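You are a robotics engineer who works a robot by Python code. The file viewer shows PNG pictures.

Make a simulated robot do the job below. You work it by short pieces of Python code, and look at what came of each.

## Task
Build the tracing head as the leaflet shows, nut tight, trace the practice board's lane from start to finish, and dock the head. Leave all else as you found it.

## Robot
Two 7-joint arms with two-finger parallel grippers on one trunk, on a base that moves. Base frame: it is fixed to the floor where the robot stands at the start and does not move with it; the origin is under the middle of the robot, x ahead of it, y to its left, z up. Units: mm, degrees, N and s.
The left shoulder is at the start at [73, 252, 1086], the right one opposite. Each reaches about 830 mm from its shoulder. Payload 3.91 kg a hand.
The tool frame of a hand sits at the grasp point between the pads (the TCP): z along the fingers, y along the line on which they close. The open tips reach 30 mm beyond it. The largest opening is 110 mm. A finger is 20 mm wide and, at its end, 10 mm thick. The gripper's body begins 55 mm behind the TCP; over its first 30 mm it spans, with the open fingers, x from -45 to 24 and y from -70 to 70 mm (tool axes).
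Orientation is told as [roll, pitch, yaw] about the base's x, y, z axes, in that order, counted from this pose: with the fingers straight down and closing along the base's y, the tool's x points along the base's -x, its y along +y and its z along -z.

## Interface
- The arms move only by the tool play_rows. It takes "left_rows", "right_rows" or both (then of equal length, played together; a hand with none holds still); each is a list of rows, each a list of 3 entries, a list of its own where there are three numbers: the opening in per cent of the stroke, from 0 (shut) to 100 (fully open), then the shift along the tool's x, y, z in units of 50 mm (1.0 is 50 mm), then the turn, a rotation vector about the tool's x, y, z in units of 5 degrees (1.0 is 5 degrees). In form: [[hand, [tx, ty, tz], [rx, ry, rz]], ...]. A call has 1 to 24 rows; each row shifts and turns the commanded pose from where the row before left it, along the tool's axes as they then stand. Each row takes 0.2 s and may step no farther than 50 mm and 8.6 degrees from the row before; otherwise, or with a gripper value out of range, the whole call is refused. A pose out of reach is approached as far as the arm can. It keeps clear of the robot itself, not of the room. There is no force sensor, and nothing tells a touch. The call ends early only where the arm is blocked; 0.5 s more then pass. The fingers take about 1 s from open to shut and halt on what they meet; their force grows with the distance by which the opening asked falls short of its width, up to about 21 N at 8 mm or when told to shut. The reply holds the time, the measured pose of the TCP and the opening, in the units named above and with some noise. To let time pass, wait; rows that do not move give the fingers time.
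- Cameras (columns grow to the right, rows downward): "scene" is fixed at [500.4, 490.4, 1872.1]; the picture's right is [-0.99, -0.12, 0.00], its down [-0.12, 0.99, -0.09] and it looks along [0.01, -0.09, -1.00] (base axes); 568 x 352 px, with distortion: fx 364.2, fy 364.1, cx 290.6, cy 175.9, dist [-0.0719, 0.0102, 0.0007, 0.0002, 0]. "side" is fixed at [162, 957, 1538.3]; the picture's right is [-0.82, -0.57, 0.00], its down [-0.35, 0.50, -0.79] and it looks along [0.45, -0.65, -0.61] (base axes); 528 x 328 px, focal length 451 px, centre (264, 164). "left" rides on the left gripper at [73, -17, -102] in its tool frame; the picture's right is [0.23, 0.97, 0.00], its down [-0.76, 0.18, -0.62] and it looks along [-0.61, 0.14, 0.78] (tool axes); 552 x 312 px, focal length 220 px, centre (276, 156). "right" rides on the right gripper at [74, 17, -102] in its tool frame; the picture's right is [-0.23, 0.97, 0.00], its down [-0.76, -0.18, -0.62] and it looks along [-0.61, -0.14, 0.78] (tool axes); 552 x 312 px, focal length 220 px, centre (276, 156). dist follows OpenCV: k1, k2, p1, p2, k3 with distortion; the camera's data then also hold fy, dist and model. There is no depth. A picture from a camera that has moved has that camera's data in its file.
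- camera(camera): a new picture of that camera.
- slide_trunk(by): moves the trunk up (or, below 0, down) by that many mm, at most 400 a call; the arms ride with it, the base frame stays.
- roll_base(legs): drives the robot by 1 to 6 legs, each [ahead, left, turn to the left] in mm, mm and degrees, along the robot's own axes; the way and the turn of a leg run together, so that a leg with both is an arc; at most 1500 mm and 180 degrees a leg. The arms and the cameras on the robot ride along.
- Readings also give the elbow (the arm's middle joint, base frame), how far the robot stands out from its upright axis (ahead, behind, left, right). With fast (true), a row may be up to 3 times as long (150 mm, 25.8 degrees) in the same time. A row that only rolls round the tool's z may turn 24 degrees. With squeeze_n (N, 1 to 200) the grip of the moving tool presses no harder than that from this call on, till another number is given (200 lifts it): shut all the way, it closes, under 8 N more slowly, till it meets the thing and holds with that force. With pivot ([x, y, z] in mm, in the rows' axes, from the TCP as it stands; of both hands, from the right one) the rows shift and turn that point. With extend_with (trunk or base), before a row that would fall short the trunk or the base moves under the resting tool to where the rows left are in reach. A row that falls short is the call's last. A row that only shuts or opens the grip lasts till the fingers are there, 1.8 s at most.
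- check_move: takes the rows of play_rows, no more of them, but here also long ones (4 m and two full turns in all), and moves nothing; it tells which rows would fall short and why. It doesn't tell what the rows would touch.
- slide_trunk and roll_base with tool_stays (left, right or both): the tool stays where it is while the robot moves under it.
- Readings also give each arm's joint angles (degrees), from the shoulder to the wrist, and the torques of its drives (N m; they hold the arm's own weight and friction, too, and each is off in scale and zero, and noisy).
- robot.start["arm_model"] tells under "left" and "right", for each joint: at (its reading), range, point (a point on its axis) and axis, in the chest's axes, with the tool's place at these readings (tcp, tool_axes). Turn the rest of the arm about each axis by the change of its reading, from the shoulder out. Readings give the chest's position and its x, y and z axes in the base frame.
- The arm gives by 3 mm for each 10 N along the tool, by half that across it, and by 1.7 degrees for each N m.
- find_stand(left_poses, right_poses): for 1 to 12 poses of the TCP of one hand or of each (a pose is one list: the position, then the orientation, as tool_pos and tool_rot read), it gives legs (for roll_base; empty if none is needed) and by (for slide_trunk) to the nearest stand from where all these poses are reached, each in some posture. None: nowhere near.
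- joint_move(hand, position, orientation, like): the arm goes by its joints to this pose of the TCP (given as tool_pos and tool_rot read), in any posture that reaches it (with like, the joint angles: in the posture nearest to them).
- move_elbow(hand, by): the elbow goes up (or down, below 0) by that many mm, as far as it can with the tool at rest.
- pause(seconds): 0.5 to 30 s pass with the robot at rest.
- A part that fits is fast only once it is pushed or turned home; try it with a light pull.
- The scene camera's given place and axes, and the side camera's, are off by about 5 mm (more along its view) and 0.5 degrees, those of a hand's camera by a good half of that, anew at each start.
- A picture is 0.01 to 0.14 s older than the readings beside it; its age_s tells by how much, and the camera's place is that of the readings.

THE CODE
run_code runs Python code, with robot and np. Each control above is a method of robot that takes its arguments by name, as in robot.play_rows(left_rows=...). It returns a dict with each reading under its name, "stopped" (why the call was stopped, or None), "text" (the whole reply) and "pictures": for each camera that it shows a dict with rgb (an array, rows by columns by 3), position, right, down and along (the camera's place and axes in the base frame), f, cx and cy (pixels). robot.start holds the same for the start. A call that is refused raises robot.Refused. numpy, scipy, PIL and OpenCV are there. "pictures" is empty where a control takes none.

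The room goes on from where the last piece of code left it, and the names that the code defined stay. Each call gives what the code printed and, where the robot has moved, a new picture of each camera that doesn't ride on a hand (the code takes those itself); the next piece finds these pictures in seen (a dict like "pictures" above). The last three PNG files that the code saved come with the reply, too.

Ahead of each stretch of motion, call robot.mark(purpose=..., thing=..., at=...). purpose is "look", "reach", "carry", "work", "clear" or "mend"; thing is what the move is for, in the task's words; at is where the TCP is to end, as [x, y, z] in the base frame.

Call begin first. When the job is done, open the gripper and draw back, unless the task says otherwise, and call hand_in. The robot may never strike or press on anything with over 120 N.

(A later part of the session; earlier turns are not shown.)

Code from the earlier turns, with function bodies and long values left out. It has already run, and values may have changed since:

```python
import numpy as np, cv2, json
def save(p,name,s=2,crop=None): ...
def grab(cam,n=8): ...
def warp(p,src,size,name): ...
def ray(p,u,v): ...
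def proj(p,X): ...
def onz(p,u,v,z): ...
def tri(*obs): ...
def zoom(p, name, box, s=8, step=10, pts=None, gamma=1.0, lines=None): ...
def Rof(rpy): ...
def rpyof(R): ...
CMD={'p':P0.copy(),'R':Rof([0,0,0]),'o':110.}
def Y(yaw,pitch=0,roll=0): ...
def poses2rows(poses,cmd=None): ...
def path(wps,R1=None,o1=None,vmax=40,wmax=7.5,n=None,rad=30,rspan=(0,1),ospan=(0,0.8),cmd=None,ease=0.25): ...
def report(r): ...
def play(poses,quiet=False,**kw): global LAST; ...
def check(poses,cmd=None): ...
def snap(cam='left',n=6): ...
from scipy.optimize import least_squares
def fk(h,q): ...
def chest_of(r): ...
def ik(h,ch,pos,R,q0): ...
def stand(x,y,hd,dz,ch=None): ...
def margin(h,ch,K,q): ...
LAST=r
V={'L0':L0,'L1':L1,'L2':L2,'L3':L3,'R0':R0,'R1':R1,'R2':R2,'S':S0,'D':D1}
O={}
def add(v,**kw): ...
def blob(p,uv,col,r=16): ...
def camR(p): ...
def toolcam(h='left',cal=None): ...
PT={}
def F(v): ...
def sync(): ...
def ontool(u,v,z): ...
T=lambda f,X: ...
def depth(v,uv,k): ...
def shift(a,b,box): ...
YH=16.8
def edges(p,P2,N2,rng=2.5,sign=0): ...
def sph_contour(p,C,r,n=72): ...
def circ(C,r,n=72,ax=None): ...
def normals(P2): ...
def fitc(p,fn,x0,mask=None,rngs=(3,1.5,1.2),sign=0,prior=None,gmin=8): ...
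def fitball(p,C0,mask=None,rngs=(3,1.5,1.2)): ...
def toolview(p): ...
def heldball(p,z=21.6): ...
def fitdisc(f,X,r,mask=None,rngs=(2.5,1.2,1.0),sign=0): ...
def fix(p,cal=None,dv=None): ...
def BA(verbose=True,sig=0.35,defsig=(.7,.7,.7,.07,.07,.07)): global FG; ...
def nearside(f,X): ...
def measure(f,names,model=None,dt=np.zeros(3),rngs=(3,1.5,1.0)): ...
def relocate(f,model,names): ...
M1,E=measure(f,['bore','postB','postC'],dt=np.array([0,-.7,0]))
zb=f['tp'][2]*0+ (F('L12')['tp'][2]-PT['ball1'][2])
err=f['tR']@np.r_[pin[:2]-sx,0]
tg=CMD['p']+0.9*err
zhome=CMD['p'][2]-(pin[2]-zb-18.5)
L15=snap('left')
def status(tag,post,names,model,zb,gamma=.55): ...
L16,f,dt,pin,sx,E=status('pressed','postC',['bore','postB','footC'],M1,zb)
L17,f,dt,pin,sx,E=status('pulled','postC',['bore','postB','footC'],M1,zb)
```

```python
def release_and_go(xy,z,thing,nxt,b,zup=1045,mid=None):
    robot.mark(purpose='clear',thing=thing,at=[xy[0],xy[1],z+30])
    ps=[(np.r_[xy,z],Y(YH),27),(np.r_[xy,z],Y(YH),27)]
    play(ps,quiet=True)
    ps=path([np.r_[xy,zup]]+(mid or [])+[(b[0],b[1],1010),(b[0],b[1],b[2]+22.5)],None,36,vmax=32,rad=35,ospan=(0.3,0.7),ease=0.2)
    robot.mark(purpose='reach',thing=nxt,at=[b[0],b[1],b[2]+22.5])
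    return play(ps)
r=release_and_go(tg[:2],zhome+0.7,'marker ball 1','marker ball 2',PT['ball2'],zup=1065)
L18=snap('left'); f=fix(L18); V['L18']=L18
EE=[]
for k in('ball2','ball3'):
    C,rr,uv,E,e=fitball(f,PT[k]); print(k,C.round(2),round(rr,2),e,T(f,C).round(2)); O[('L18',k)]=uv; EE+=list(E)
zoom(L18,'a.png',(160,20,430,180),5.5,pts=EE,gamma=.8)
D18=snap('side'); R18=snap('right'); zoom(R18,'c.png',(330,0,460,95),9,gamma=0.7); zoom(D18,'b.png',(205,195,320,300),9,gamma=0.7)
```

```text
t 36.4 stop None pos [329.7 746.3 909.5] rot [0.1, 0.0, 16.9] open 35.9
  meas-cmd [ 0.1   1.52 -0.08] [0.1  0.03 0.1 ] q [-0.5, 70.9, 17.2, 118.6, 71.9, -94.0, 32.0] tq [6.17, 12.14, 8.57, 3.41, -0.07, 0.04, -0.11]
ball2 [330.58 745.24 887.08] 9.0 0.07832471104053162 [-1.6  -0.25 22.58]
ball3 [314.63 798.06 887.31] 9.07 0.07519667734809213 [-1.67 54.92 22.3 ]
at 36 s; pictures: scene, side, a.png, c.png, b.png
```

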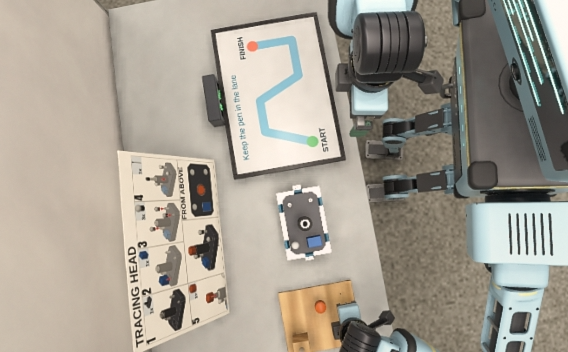

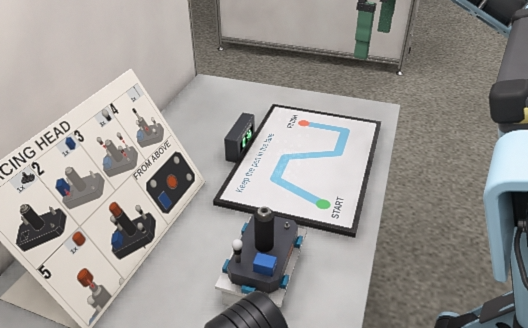

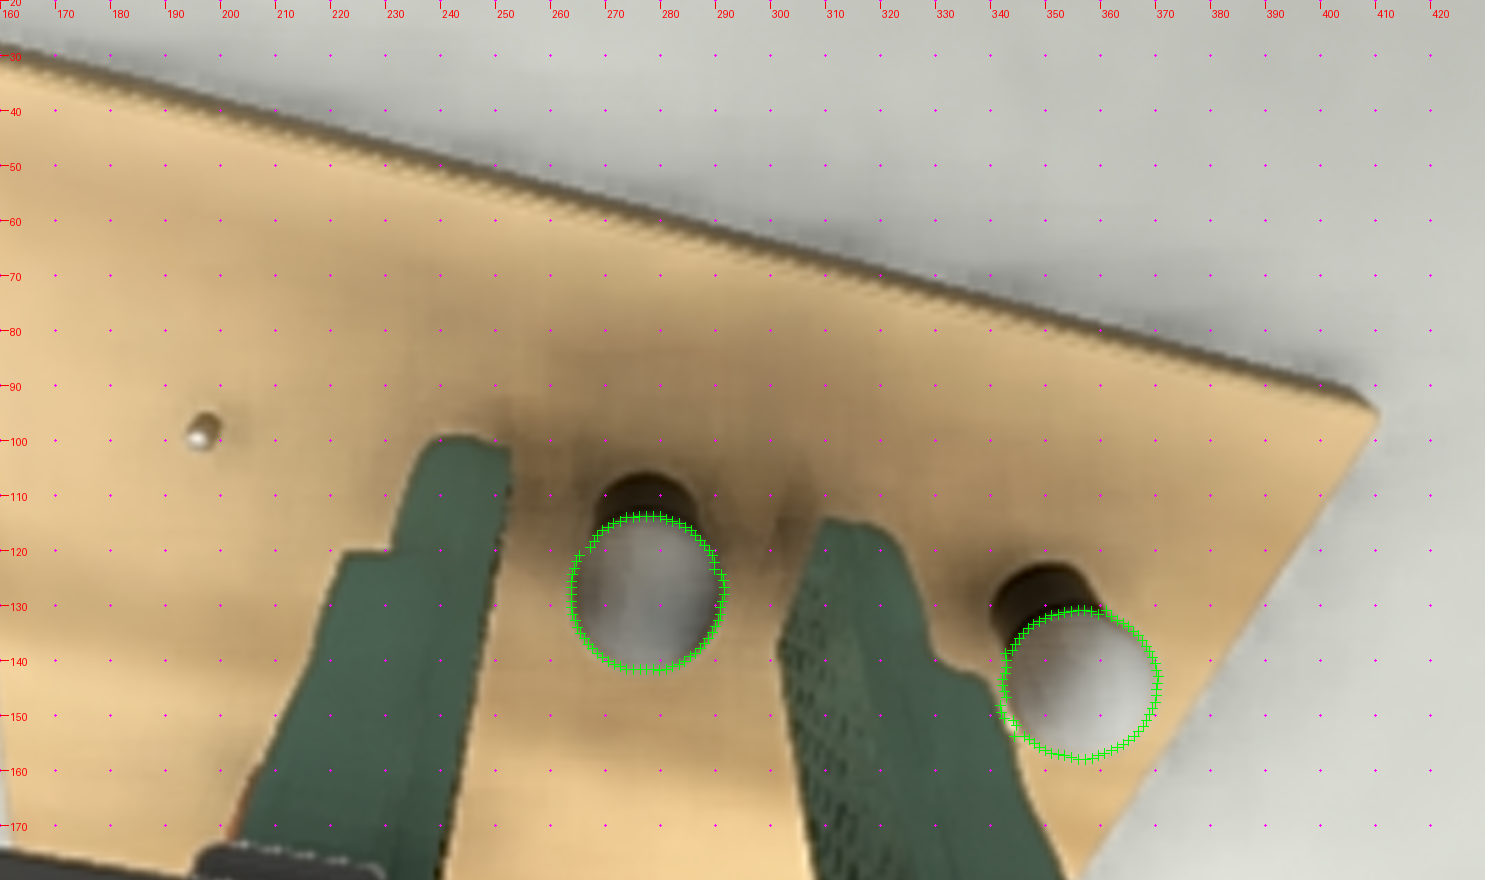

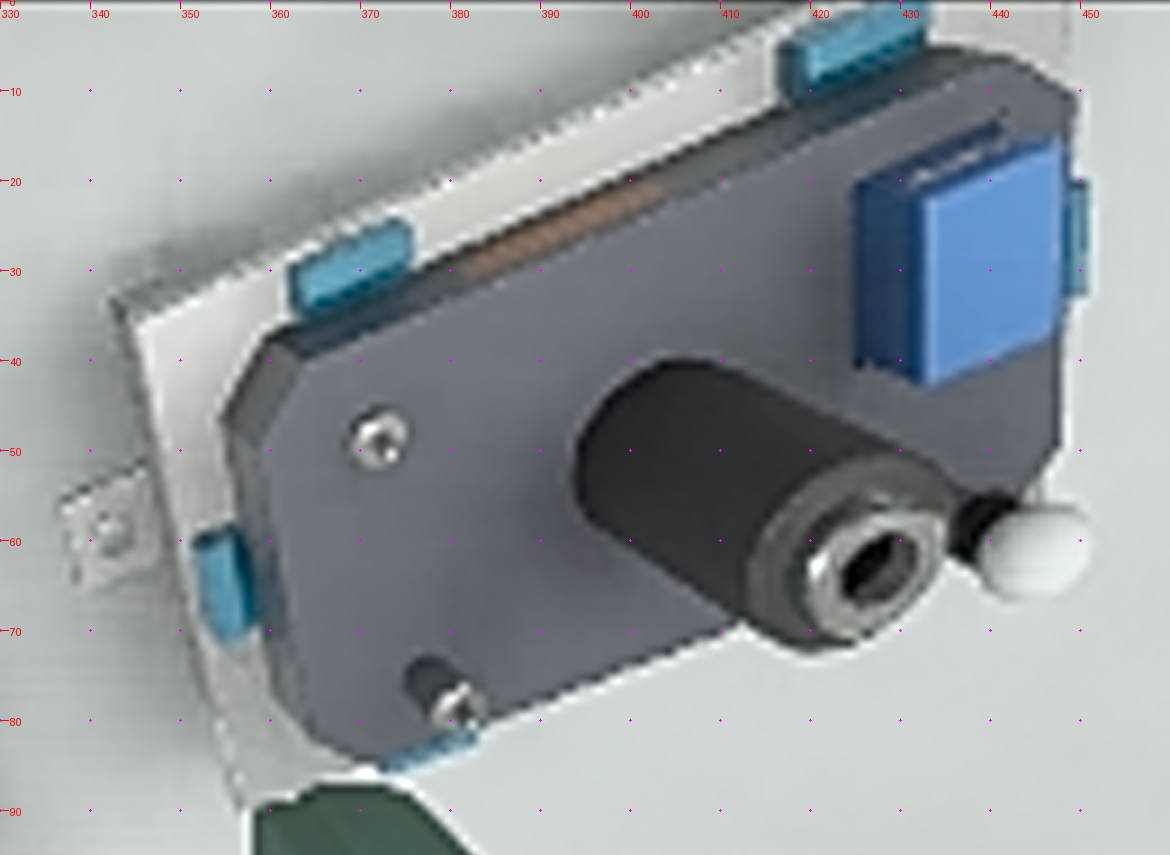

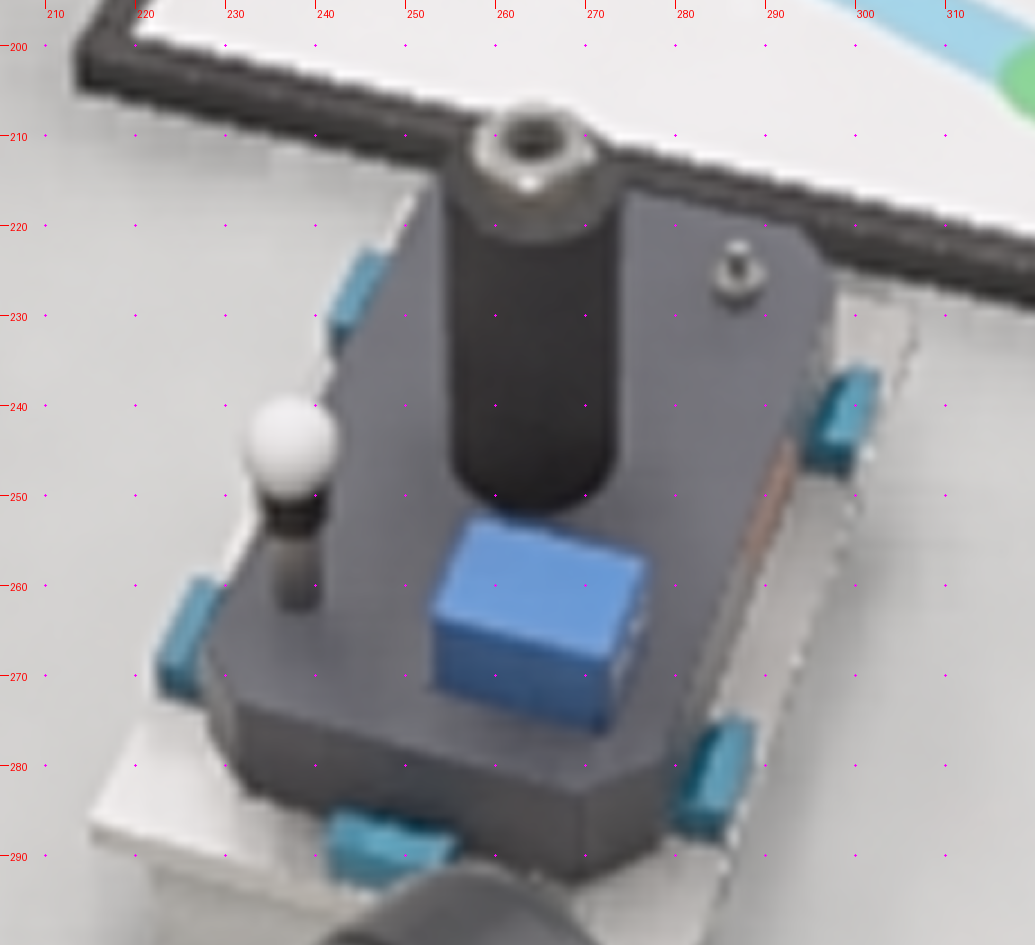

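```python
print(LAST['left_elbow'])
d=f['tR']@np.array([-1.1,-0.4,0]); tp=CMD['p']+d
r=play([(tp,Y(YH),26),(tp,Y(YH),0)])
L19=snap('left'); f=fix(L19); V['L19']=L19
C,rr,uv,E,e=fitball(f,PT['ball3']); O[('L19','ball3')]=uv; print('ball3',T(f,C).round(2),rr)
zb=22.8; bx,sx,E2=heldball(L19,zb); zoom(L19,'a.png',(245,80,315,150),12,step=5,gamma=.7,pts=E2)
pb=M1['postB']+[0.3,0.3,0]
ps=path([(tp[0],tp[1],1020),(440,570,1095),(pb[0],pb[1],1095),(pb[0],pb[1],1034)],None,0,vmax=32,rad=45,ease=0.2)
print(len(ps)); 
for q,_,_ in ps: 
    dd=np.linalg.norm(q[:2]-PT['bore'][:2])
    if dd<90: print(q.round(0),round(dd))
check(ps)
```

```text
[24.2, 798.0, 1087.5]
t 37.0 stop None pos [329.4 745.2 908.7] rot [0.1, 0.0, 16.9] open 16.5
  meas-cmd [-1.37  0.49 -0.88] [0.1  0.03 0.1 ] q [-0.1, 71.1, 16.8, 118.4, 72.0, -93.8, 32.1] tq [6.41, 12.76, 8.64, 3.31, -0.08, 0.02, -0.08]
ball3 [ 0.   54.65 21.48] 8.958103701902017
ball [-0.66  0.35] 0.06 socket [-0.71  0.41] 0.08
19
[ 441.  569. 1091.] 61
[ 459.  543. 1095.] 30
[ 477.  517. 1095.] 11
[ 495.  492. 1091.] 36
[ 506.  476. 1071.] 55
[ 508.  473. 1051.] 58
[ 508.  473. 1038.] 58
[ 508.  473. 1034.] 58
every row is in reach
at 37 s; pictures: scene, side, a.png
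```

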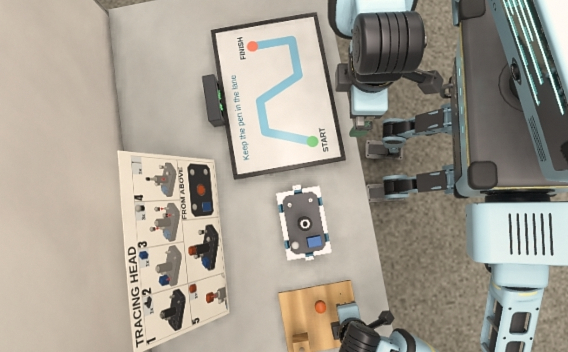

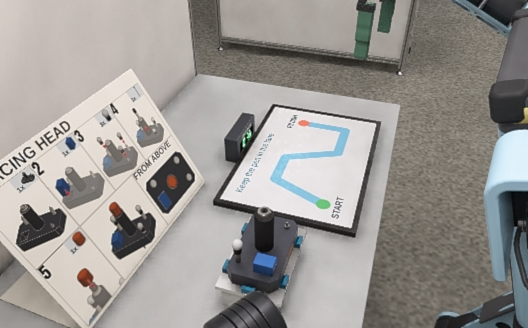

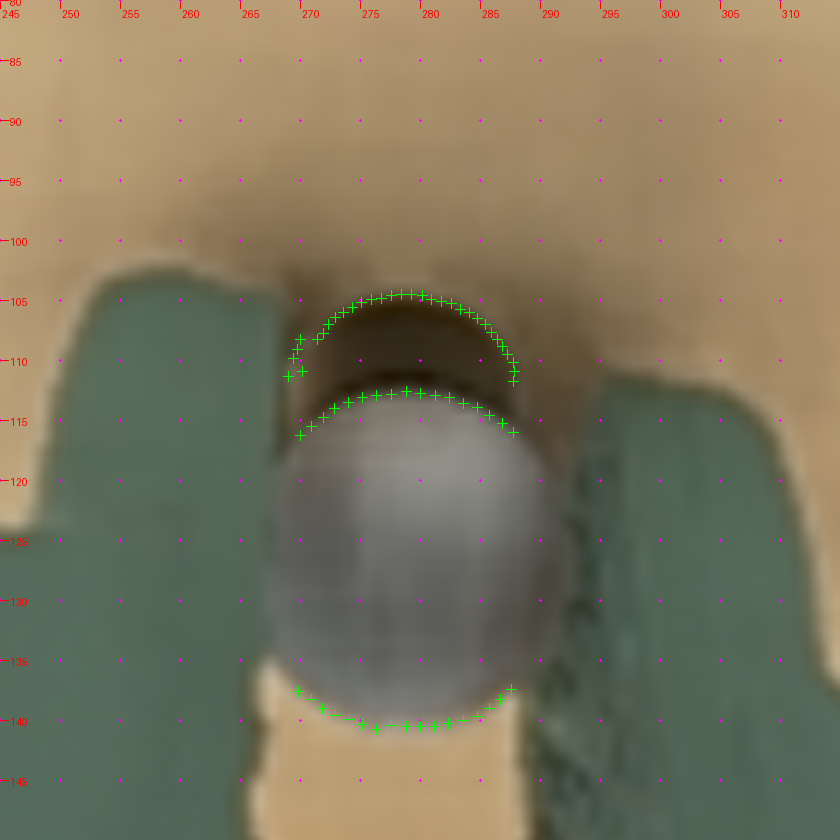

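```python
zb=23.0
robot.mark(purpose='carry',thing='marker ball 2',at=[pb[0],pb[1],1005])
r=play(ps); print(LAST['left_elbow'])
L20=snap('left'); f=fix(L20); V['L20']=L20
M2,E=measure(f,['bore','postB','postA'],M1); m,E3=measure(f,['footB'],{k:M2[k] for k in M2}); M2.update(m)
bx,sx,E2=heldball(L20,zb); pin=T(f,M2['postB']); print('pin in tool',pin.round(2),'err',(pin[:2]-sx).round(2), 'tp',f['tp'].round(2),'cmd',CMD['p'].round(2))
zoom(L20,'a.png',(245,0,420,150),8,gamma=.7,pts=E+E2+E3); save(L20,'b.png',2.5)
```

```text
t 41.2 stop None pos [ 510.6  473.9 1033.5] rot [0.0, 0.0, 16.9] open 16.5
  meas-cmd [ 2.21  0.89 -0.5 ] [0.  0.  0.1] q [-40.4, 143.7, 57.5, 104.7, 109.5, -71.2, 68.9] tq [16.86, 0.85, 8.01, -1.19, -0.05, 0.06, -0.12]
[303.9, 689.7, 1312.4]
  bore [ 467.63  513.65 1025.36] 6.28 0.02
  postB [508.66 473.42 963.77] 5.01 0.11
  postA [457.64 454.97 947.62] 4.73 0.01
  footB [508.79 473.55 942.03] 5 0.01
ball [-0.78  0.39] 0.06 socket [-0.99  0.54] 0.15
pin in tool [ 0.39  0.43 70.05] err [ 1.37 -0.11] tp [ 509.01  473.1  1033.82] cmd [ 508.39  473.01 1034.  ]
at 41 s; pictures: scene, side, a.png, b.png
```

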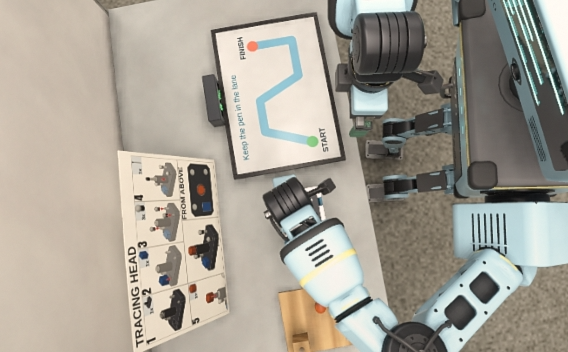

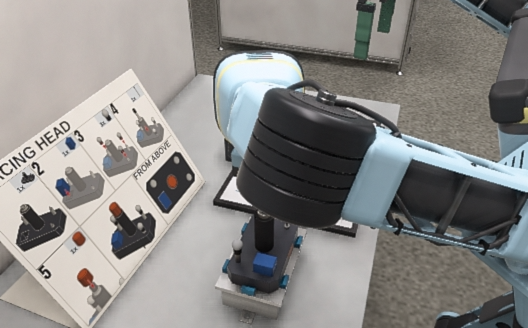

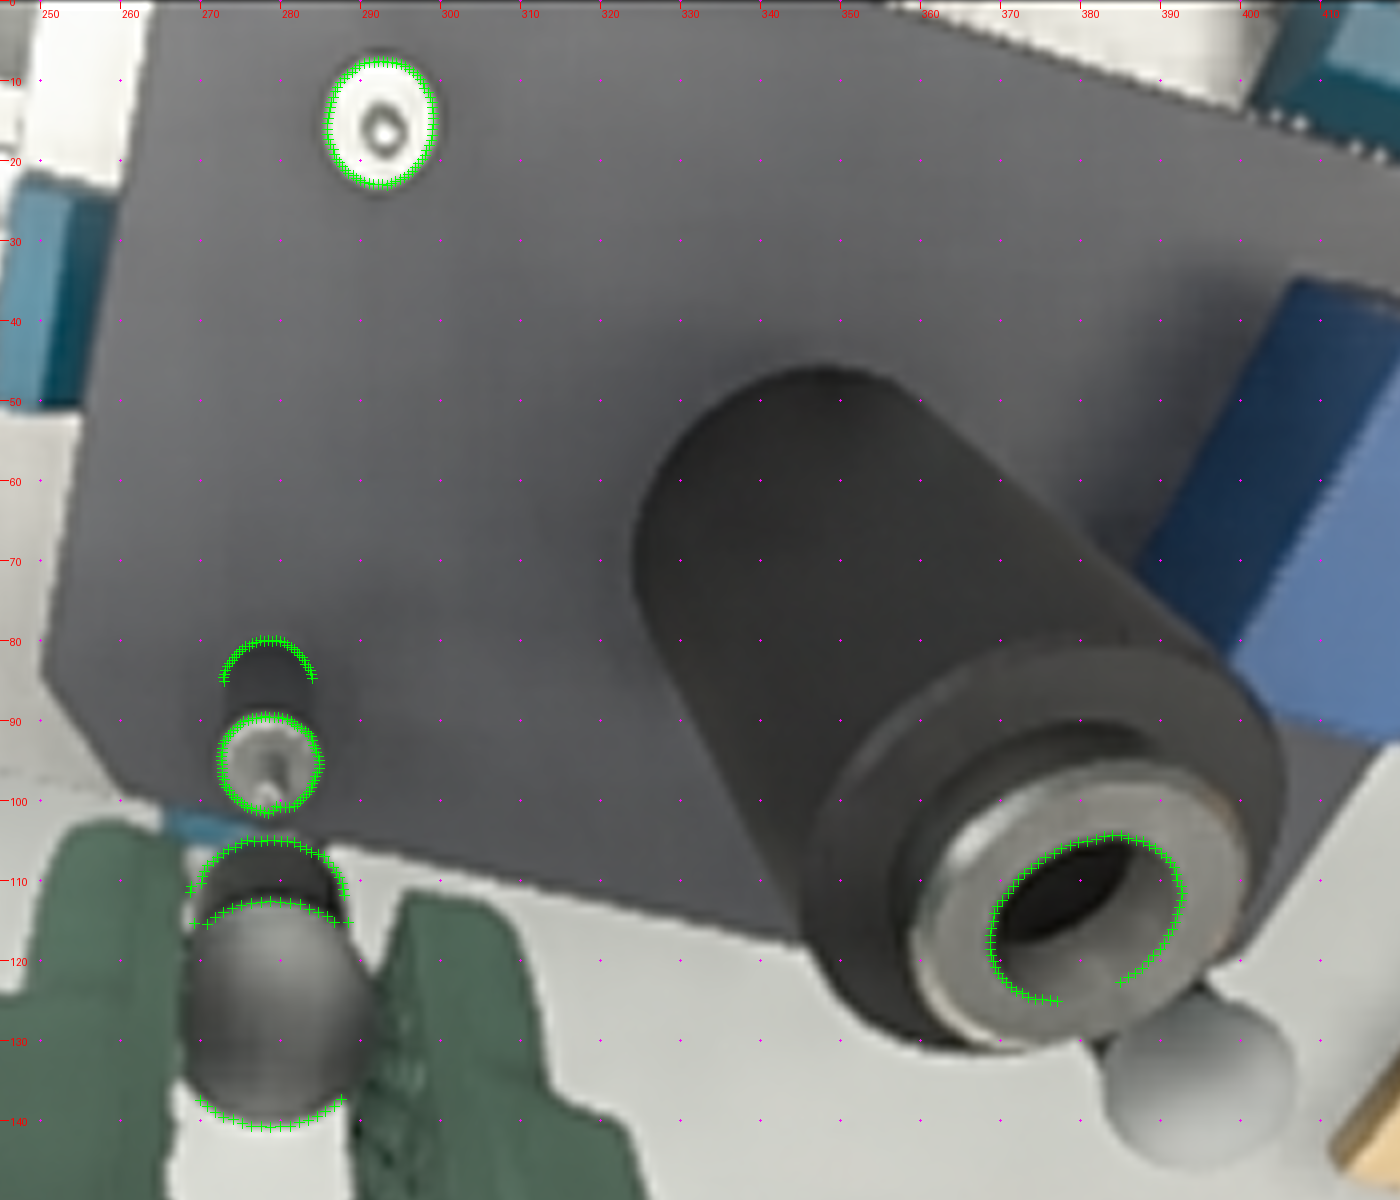

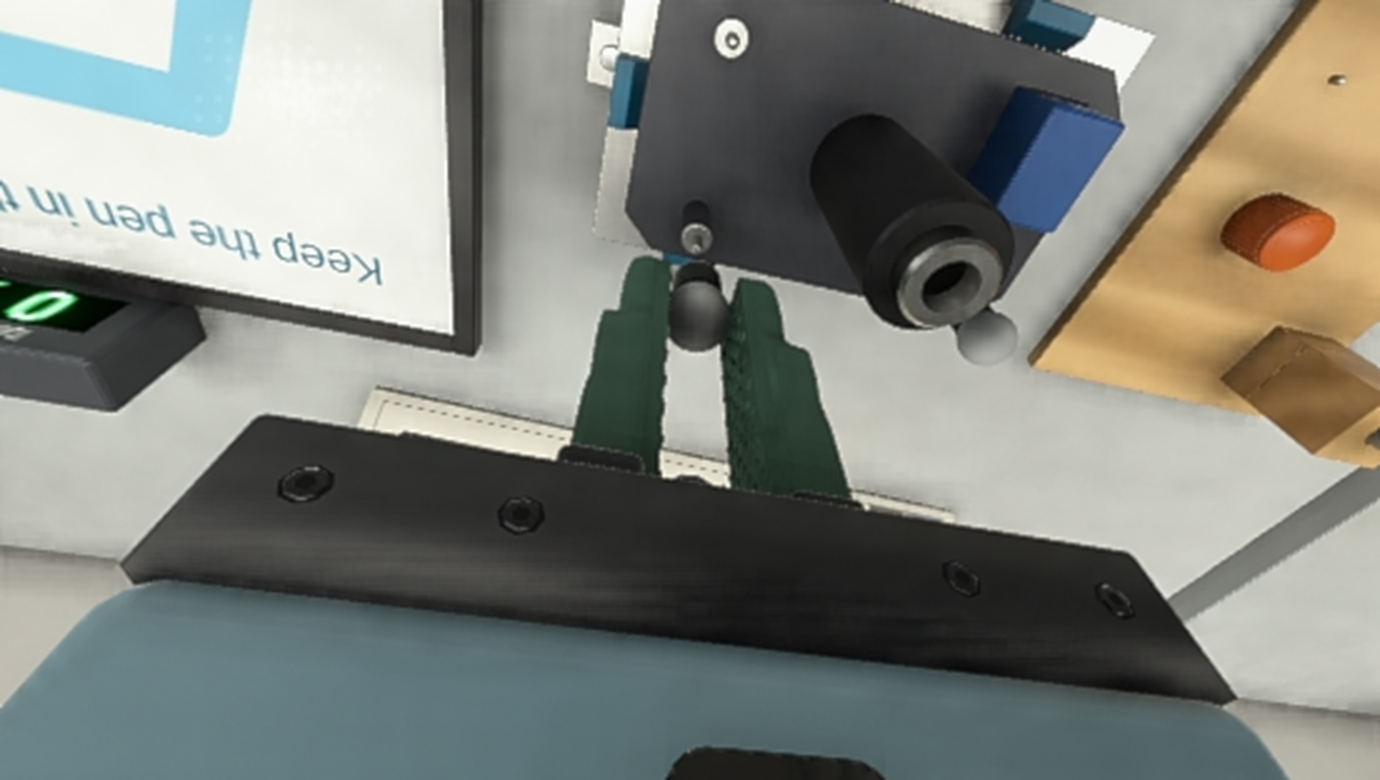

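```python
BIAS=np.array([0.35,-0.25])
err=f['tR']@np.r_[pin[:2]-sx-BIAS,0]; tg=CMD['p']+0.8*err; zhome=CMD['p'][2]-(pin[2]-zb-18.5); print(tg,zhome)
r=play(path([(tg[0],tg[1],zhome+12)],n=4))
NB=['bore','postA','footB']
L21,f,dt,pin,sx,E=status('above','postB',NB,M2,zb)
zoom(L21,'a.png',(245,0,440,150),7,gamma=.7,pts=E)
```

```text
[ 507.57554812  472.88493729 1033.9983141 ] 1005.4537002059071
t 42.1 stop None pos [ 507.5  471.5 1017.2] rot [0.1, 0.0, 16.8] open 16.5
  meas-cmd [-0.08 -1.38 -0.25] [0.1  0.03 0.  ] q [-42.1, 143.8, 57.5, 104.9, 107.7, -70.2, 69.8] tq [16.85, 1.27, 8.18, -1.27, -0.1, 0.13, -0.13]
  bore [ 467.44  513.   1025.36] 7.96 0.29
  postA [455.83 454.47 947.62] 4.71 0.08
  footB [506.78 472.94 942.03] 5 0.01
  bore [ 465.6   512.62 1025.17] 6.23 0.07
  postA [455.84 454.5  947.43] 4.71 0.11
  footB [506.84 472.98 941.84] 5 0.02
dt [-1.8  -0.38 -0.92] res px [-0.07  0.12  0.03 -0.07  0.08 -0.1 ]
ball [-0.78  0.37] 0.07 socket [-0.88  0.71] 0.11
above pin in tool [ 0.09  1.78 54.73] err [0.98 1.07] gap 13.23
at 42 s; pictures: scene, side, a.png
```

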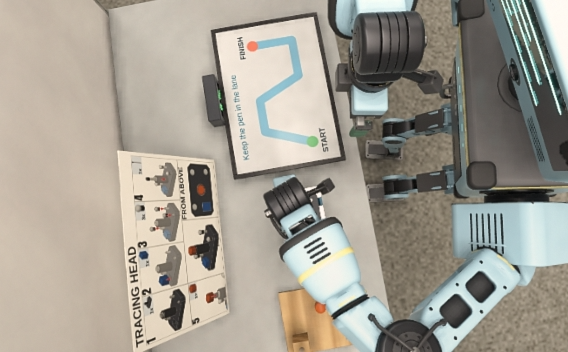

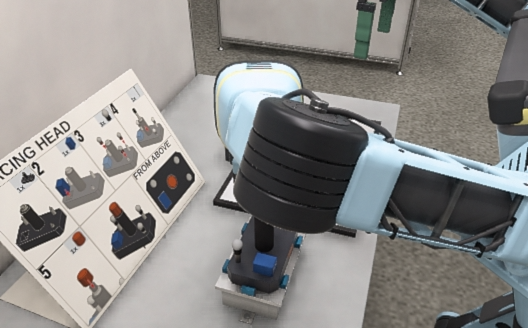

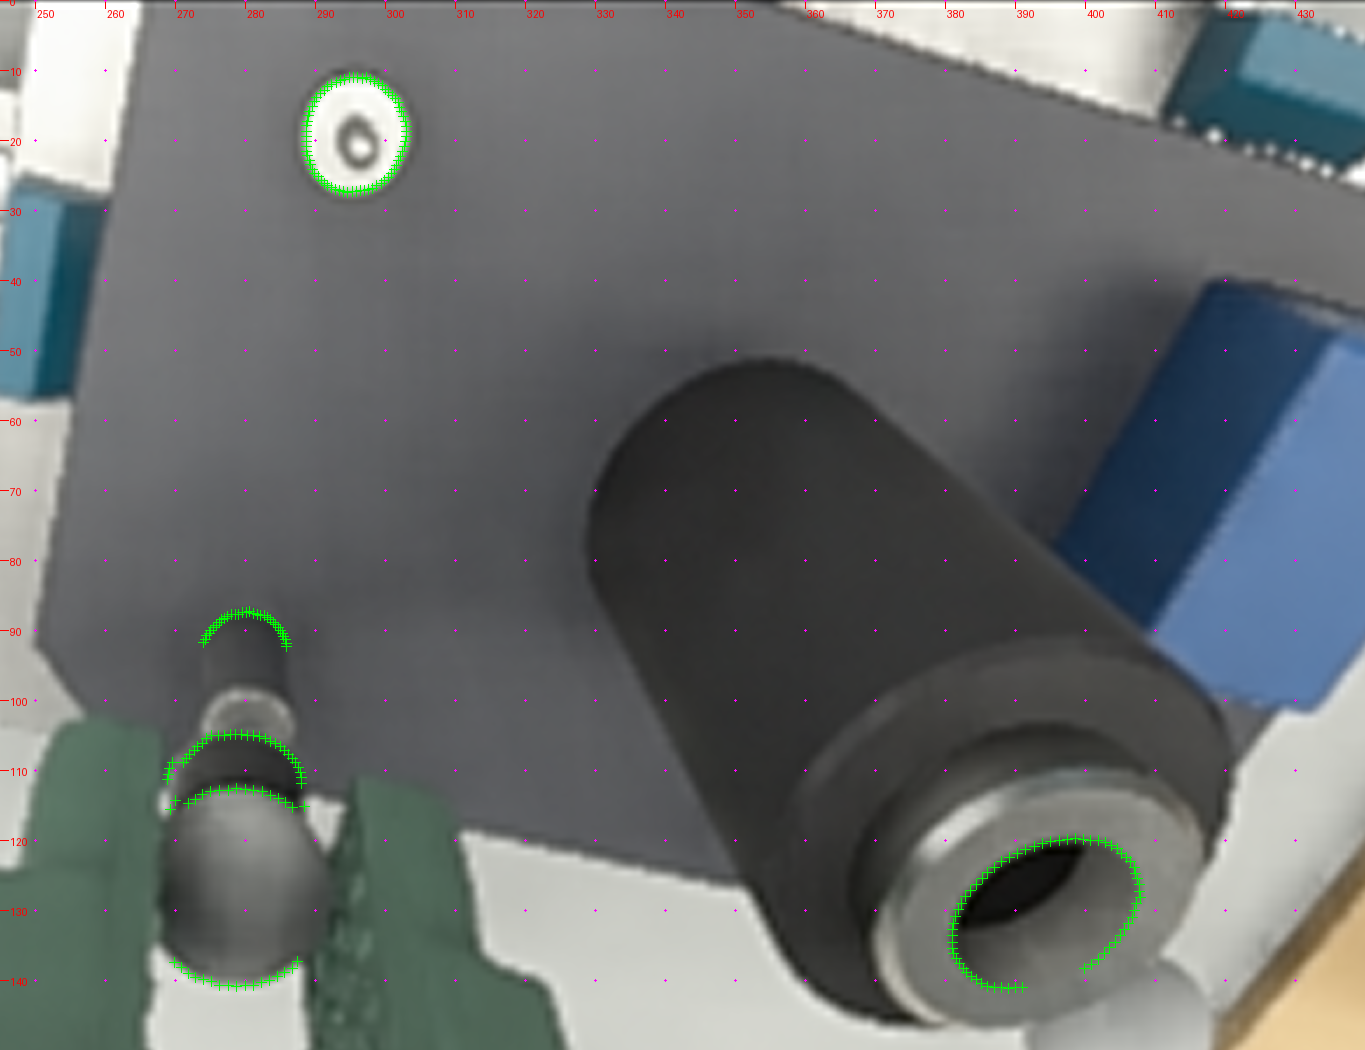

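```python
sx=np.array([-0.88,0.42])
err=f['tR']@np.r_[pin[:2]-sx-BIAS,0]; tg=CMD['p']+0.9*err; zhome=CMD['p'][2]-(pin[2]-zb-18.5); print(tg,zhome)
robot.mark(purpose='work',thing='marker ball 2',at=[tg[0],tg[1],zhome])
r=play([(np.r_[tg[:2],zhome+h],Y(YH),0) for h in(12,10.5,8,5.5,4)])
L22,f,dt,pin,sx,E=status('half','postB',NB,M2,zb)
zoom(L22,'a.png',(245,80,315,150),12,step=5,gamma=.55)
```

```text
[ 506.61696456  474.10707965 1017.45169246] 1004.2272824818863
t 43.5 stop None pos [ 506.3  474.8 1008.8] rot [0.1, -0.1, 16.9] open 16.5
  meas-cmd [-0.32  0.69  0.57] [ 0.12 -0.07  0.1 ] q [-42.7, 143.6, 56.8, 105.5, 106.7, -69.0, 70.3] tq [16.91, 0.3, 7.91, -0.27, 0.13, -0.1, -0.06]
  bore [ 468.37  513.84 1025.36] 7.16 0.5
  postA [455.6  455.51 947.62] 4.71 0.07
  footB [506.9  474.22 942.03] 5 0.05
  bore [ 465.46  514.6  1025.05] 6.33 0.06
  postA [455.61 455.54 947.31] 4.73 0.09
  footB [506.99 474.29 941.72] 5 0.06
dt [-2.17  0.58  0.13] res px [-0.16  0.23  0.16 -0.11  0.05 -0.24]
ball [-0.79  0.38] 0.06 socket [-0.87  0.59] 0.07
half pin in tool [-0.27  0.18 44.48] err [ 0.6 -0.4] gap 2.98
at 44 s; pictures: scene, side, a.png
```

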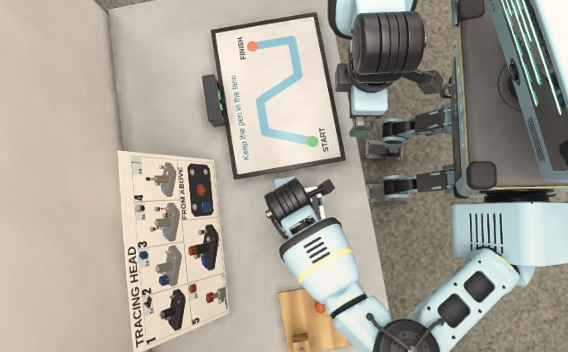

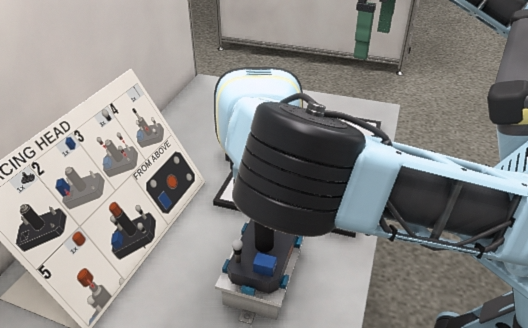

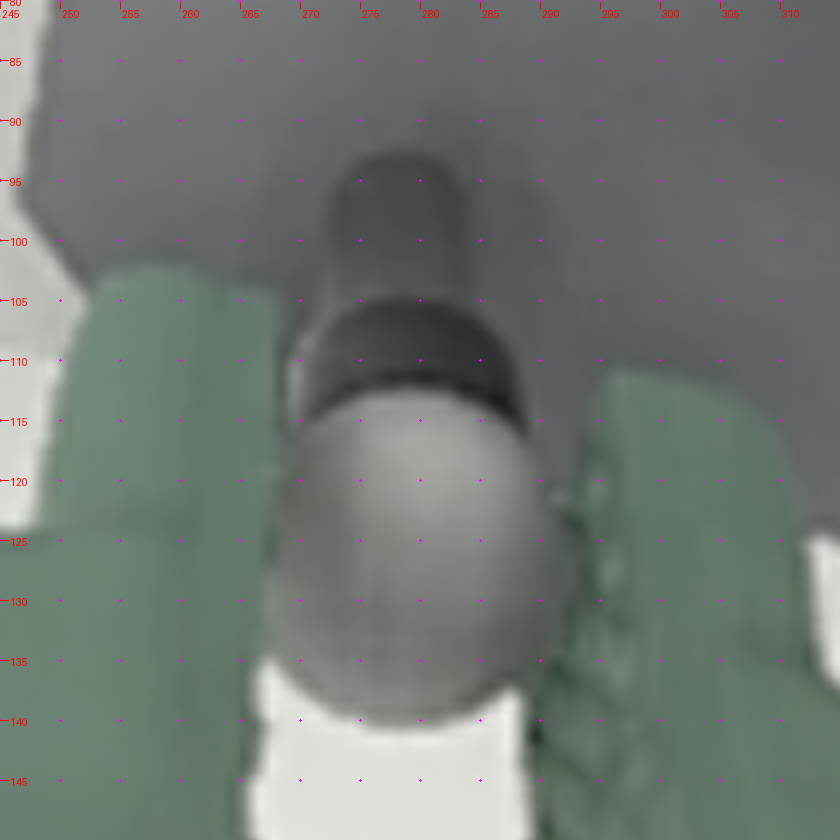

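```python
zhome=1005.3
def relocate(f,model,names,dt=None):
    if dt is None:
        # coarse start from the features that do not lie high up
        dt=np.zeros(3)
    for it in range(3):
        import io,contextlib
        with contextlib.redirect_stdout(io.StringIO()): m,EE=measure(f,names,model,dt)
        uv=proj(f,[m[k] for k in names])
        s=least_squares(lambda d:np.r_[((proj(f,[model[k]+d for k in names])-uv)/0.2).ravel(),d/1.5],dt,loss='soft_l1'); dt=s.x
    print('dt',dt.round(2),'res px',(s.fun[:-3]*0.2).round(2)); return dt,EE
r=play([(np.r_[tg[:2],zhome+h],Y(YH),0) for h in(0.5,-2,-4.5,-6)])
L23,f,dt,pin,sx,E=status('pressed','postB',NB,M2,zb)
gap=pin[2]-zb-18.5
if abs(gap)<1.3:
    r=play([(np.r_[tg[:2],zhome+h],Y(YH),0) for h in(-2,1,2.8)])
    L24,f,dt,pin,sx,E=status('pulled','postB',NB,M2,zb)
    zoom(L24,'a.png',(245,0,450,170),6.5,gamma=.7,pts=E)
```

```text
t 44.5 stop None pos [ 508.4  474.  1004.9] rot [0.0, -0.4, 16.9] open 16.5
  meas-cmd [ 1.78 -0.11  5.6 ] [ 0.12 -0.38  0.1 ] q [-43.1, 143.9, 56.5, 105.4, 106.2, -68.5, 70.5] tq [10.7, 2.81, 4.83, 1.22, 0.47, 0.62, -0.01]
dt [-1.21  0.41  0.6 ] res px [ 0.06 -0.06 -0.29  0.08  0.1   0.  ]
ball [-0.82  0.4 ] 0.06 socket [-0.9   0.48] 0.11
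pressed pin in tool [-0.06  0.38 40.78] err [ 0.83 -0.1 ] gap -0.72
t 45.5 stop None pos [ 506.9  475.  1008. ] rot [-0.1, -0.1, 17.0] open 16.5
  meas-cmd [ 0.28  0.89 -0.1 ] [-0.07 -0.12  0.2 ] q [-42.6, 143.6, 56.5, 105.7, 106.7, -68.7, 70.3] tq [18.22, 0.35, 9.11, -0.98, 0.05, 0.0, -0.12]
dt [-2.35  0.22  4.04] res px [-0.48  0.58  0.15 -0.33  0.28 -0.14]
ball [-0.82  0.38] 0.06 socket [-1.15  0.42] 0.06
pulled pin in tool [-0.29  0.12 39.83] err [ 0.87 -0.3 ] gap -1.67
at 45 s; pictures: scene, side, a.png
```

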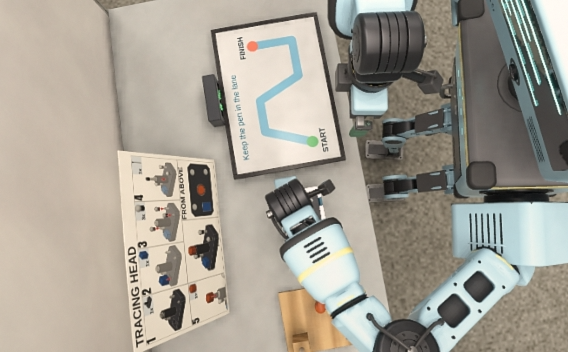

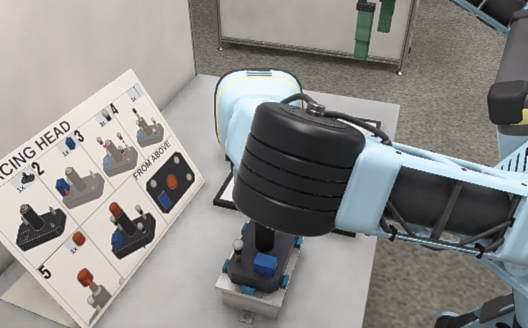

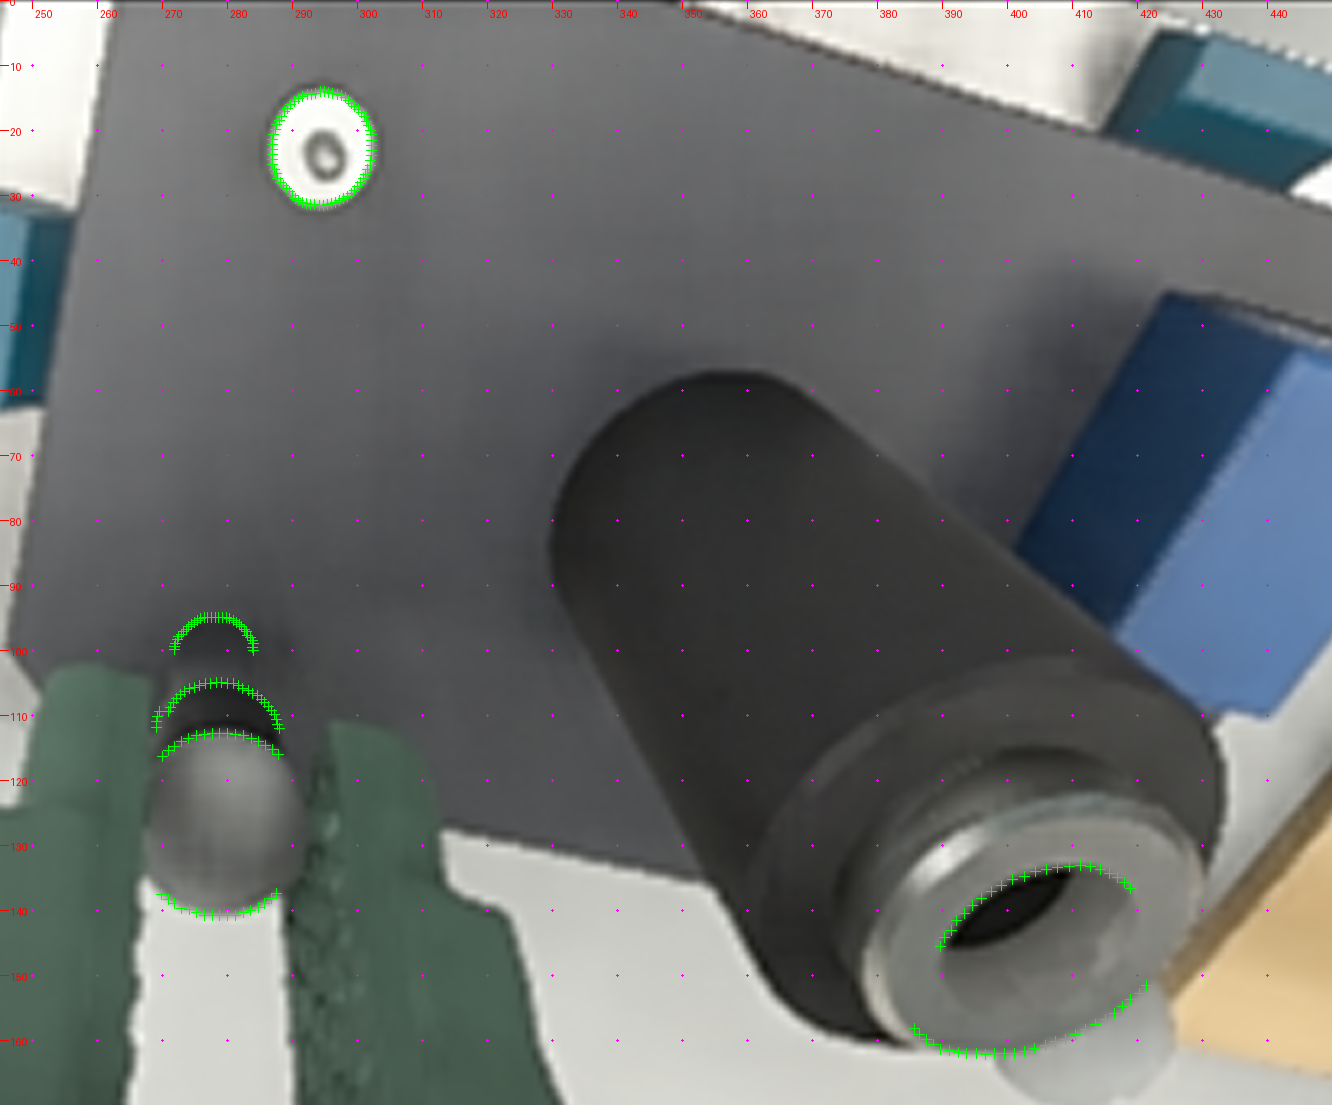

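```python
for n_,box in dict(postA=(284,10,305,35),footB=(268,90,288,102),bore=(385,128,425,160),battery=(418,42,450,62),guide=(240,26,256,66),guide2=(418,2,450,22),board=(170,110,200,150)).items(): print(n_,shift(L23,L24,box))
```

```text
postA (array([-0.92,  0.95]), 0.974)
footB (array([-0.48,  0.81]), 0.967)
bore (array([ 0.49, -2.98]), 0.963)
battery (array([-2.54,  0.32]), 0.984)
guide (array([-0.62,  1.26]), 0.987)
guide2 (array([-3.24,  1.94]), 0.966)
board (array([0.12, 0.34]), 0.996)
at 45 s; pictures: none, as the robot has not moved
```

```python
b3=PT['ball3']+[0.6,0.2,0]
r=release_and_go(tg[:2],zhome+0.2,'marker ball 2','marker ball 3',b3,zup=1095,mid=[(440,570,1090)])
print(LAST['left_elbow'])
L25=snap('left'); f=fix(L25); V['L25']=L25
C,rr,uv,E,e=fitball(f,PT['ball3']); print(C.round(2),round(rr,2),e,T(f,C).round(2)); O[('L25','ball3')]=uv
zoom(L25,'a.png',(160,20,430,180),5,pts=E,gamma=.8)
D25=snap('side'); R25=snap('right'); zoom(R25,'c.png',(330,0,460,95),9,gamma=0.7)
```

```text
t 50.8 stop None pos [316.5 797.4 909.2] rot [0.0, -0.1, 16.8] open 36.5
  meas-cmd [ 2.12 -0.19 -0.61] [ 0.03 -0.1   0.  ] q [-26.7, 77.7, 37.4, 111.7, 78.2, -83.5, 24.4] tq [6.16, 10.01, 8.89, 2.55, -0.02, -0.01, -0.07]
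[11.4, 810.4, 1139.9]
[314.13 796.56 887.31] 8.91 0.0751731162508041 [ 1.41  0.81 22.07]
at 51 s; pictures: scene, side, a.png, c.png
```

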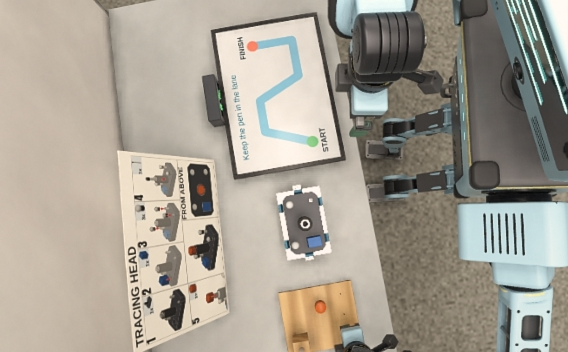

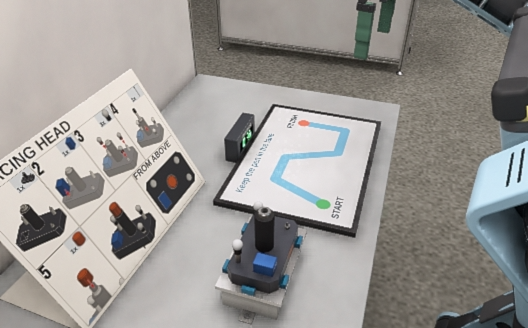

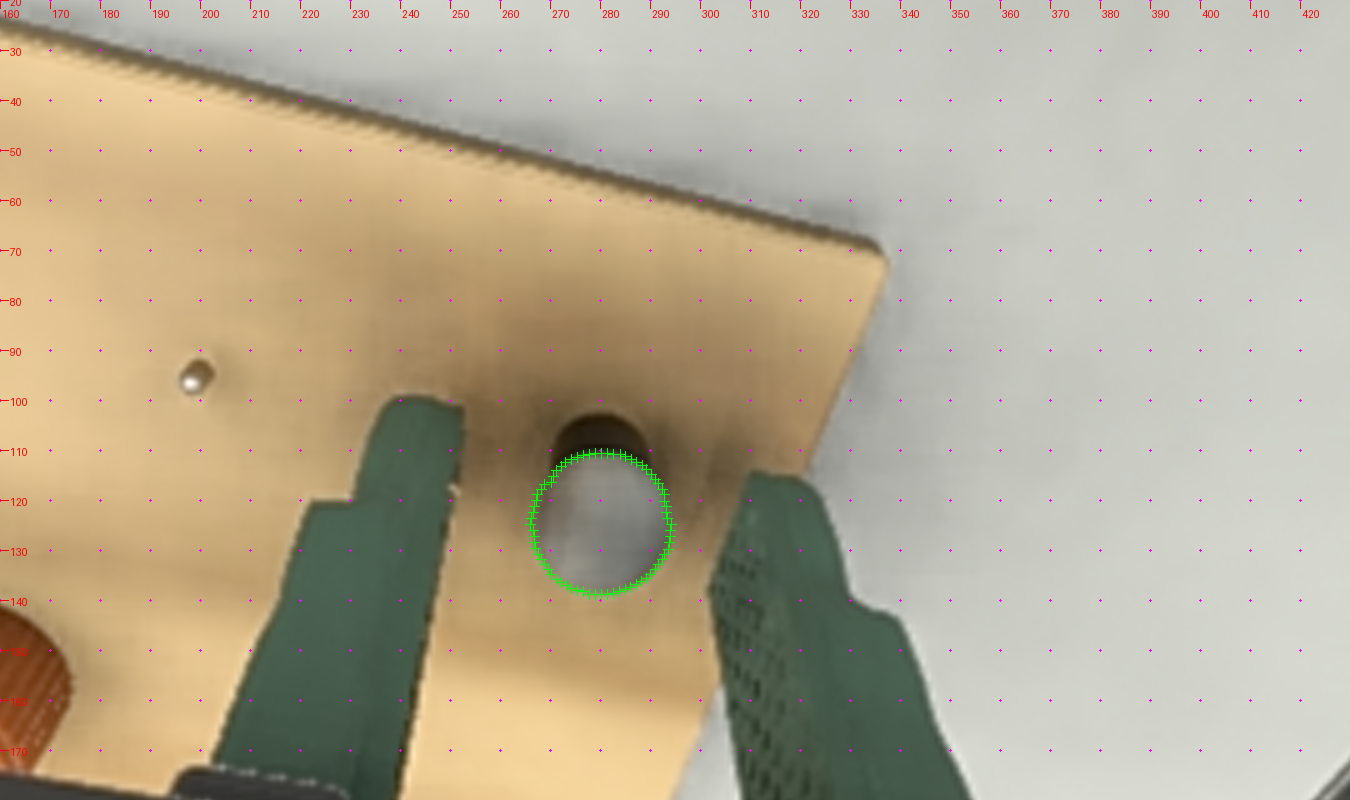

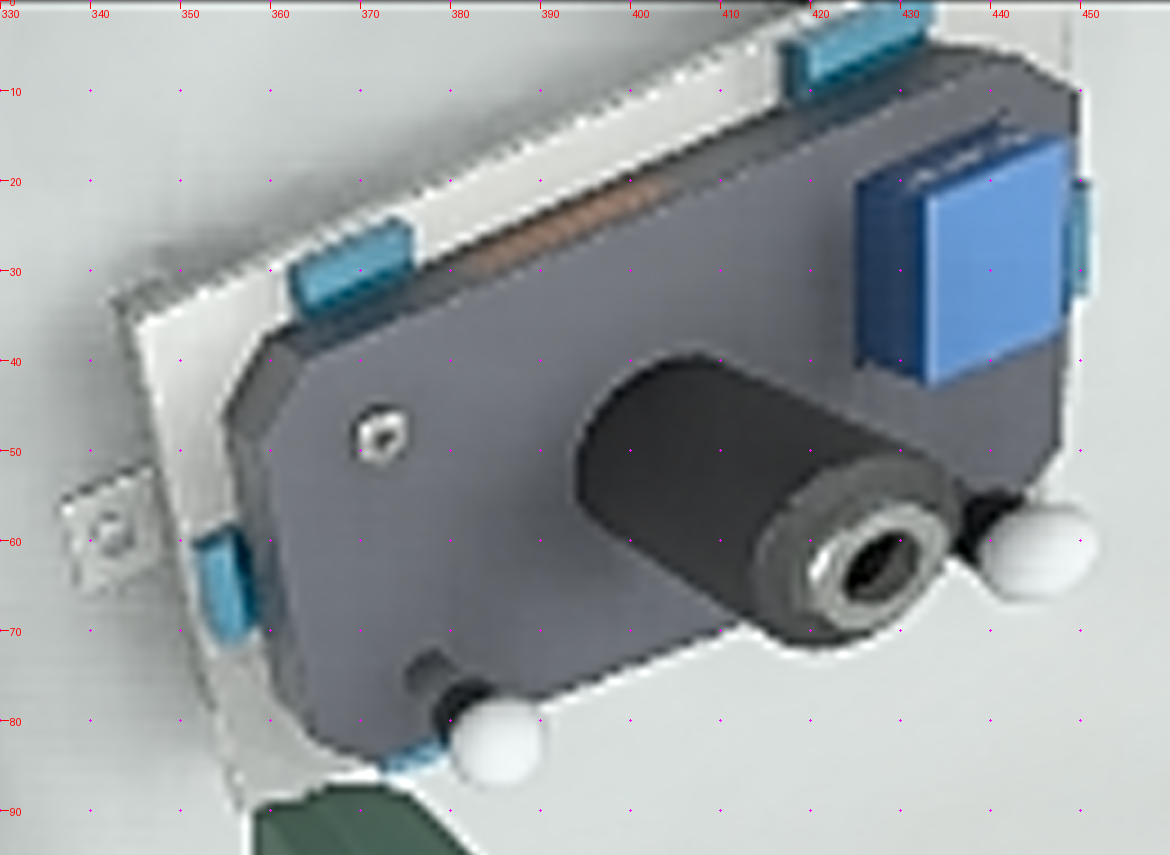

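```python
d=f['tR']@np.array([1.6,0.5,0]); tp=CMD['p']+d
r=play([(tp,Y(YH),26),(tp,Y(YH),0)])
L26=snap('left'); zb=23.0; bx,sx,E2=heldball(L26,zb)
if 15.5<LAST['left_opening']<17.5 and np.linalg.norm(bx-sx)<0.8:
    pa=M2['postA']+[-1.3,0.3,0]
    ps=path([(tp[0],tp[1],1020),(405,540,1080),(pa[0],pa[1],1075),(pa[0],pa[1],1016)],None,0,vmax=32,rad=45,ease=0.2)
    check(ps)
    robot.mark(purpose='carry',thing='marker ball 3',at=[pa[0],pa[1],989])
    r=play(ps); print(LAST['left_elbow'])
    L27=snap('left'); f=fix(L27); V['L27']=L27
    M3,E=measure(f,['postA'],M2,np.array([-1,0,0]))
    bx,sx,E2=heldball(L27,zb); pin=T(f,M3['postA']); print('pin in tool',pin.round(2),'err',(pin[:2]-sx).round(2), 'tp',f['tp'].round(2),'cmd',CMD['p'].round(2))
    zoom(L27,'a.png',(225,30,420,190),7.5,gamma=.7,pts=E+E2); save(L27,'b.png',2.5)
```

```text
t 51.5 stop None pos [314.7 797.7 910.1] rot [0.0, -0.2, 16.8] open 16.6
  meas-cmd [1.99 0.09 0.3 ] [ 0.06 -0.19  0.  ] q [-26.8, 77.2, 37.8, 112.1, 77.9, -83.9, 24.3] tq [5.63, 10.32, 8.44, 2.79, 0.13, -0.07, -0.06]
ball [-0.28  0.2 ] 0.07 socket [-0.42  0.19] 0.06
every row is in reach
t 56.2 stop None pos [ 455.9  456.3 1016.2] rot [0.0, -0.1, 16.8] open 16.6
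  meas-cmd [-0.44  1.03  0.2 ] [ 0.03 -0.1   0.  ] q [-38.5, 141.8, 56.4, 117.2, 105.7, -68.1, 79.2] tq [15.35, 1.04, 7.78, -0.84, -0.08, 0.09, -0.09]
[295.2, 700.2, 1318.0]
  postA [456.39 455.42 947.62] 5.09 0.04
ball [-0.59  0.29] 0.1 socket [-0.34 -0.18] 0.13
pin in tool [-0.98  0.11 68.61] err [-0.65  0.3 ] tp [ 455.28  454.9  1016.23] cmd [ 456.34  455.27 1016.  ]
at 56 s; pictures: scene, side, a.png, b.png
```

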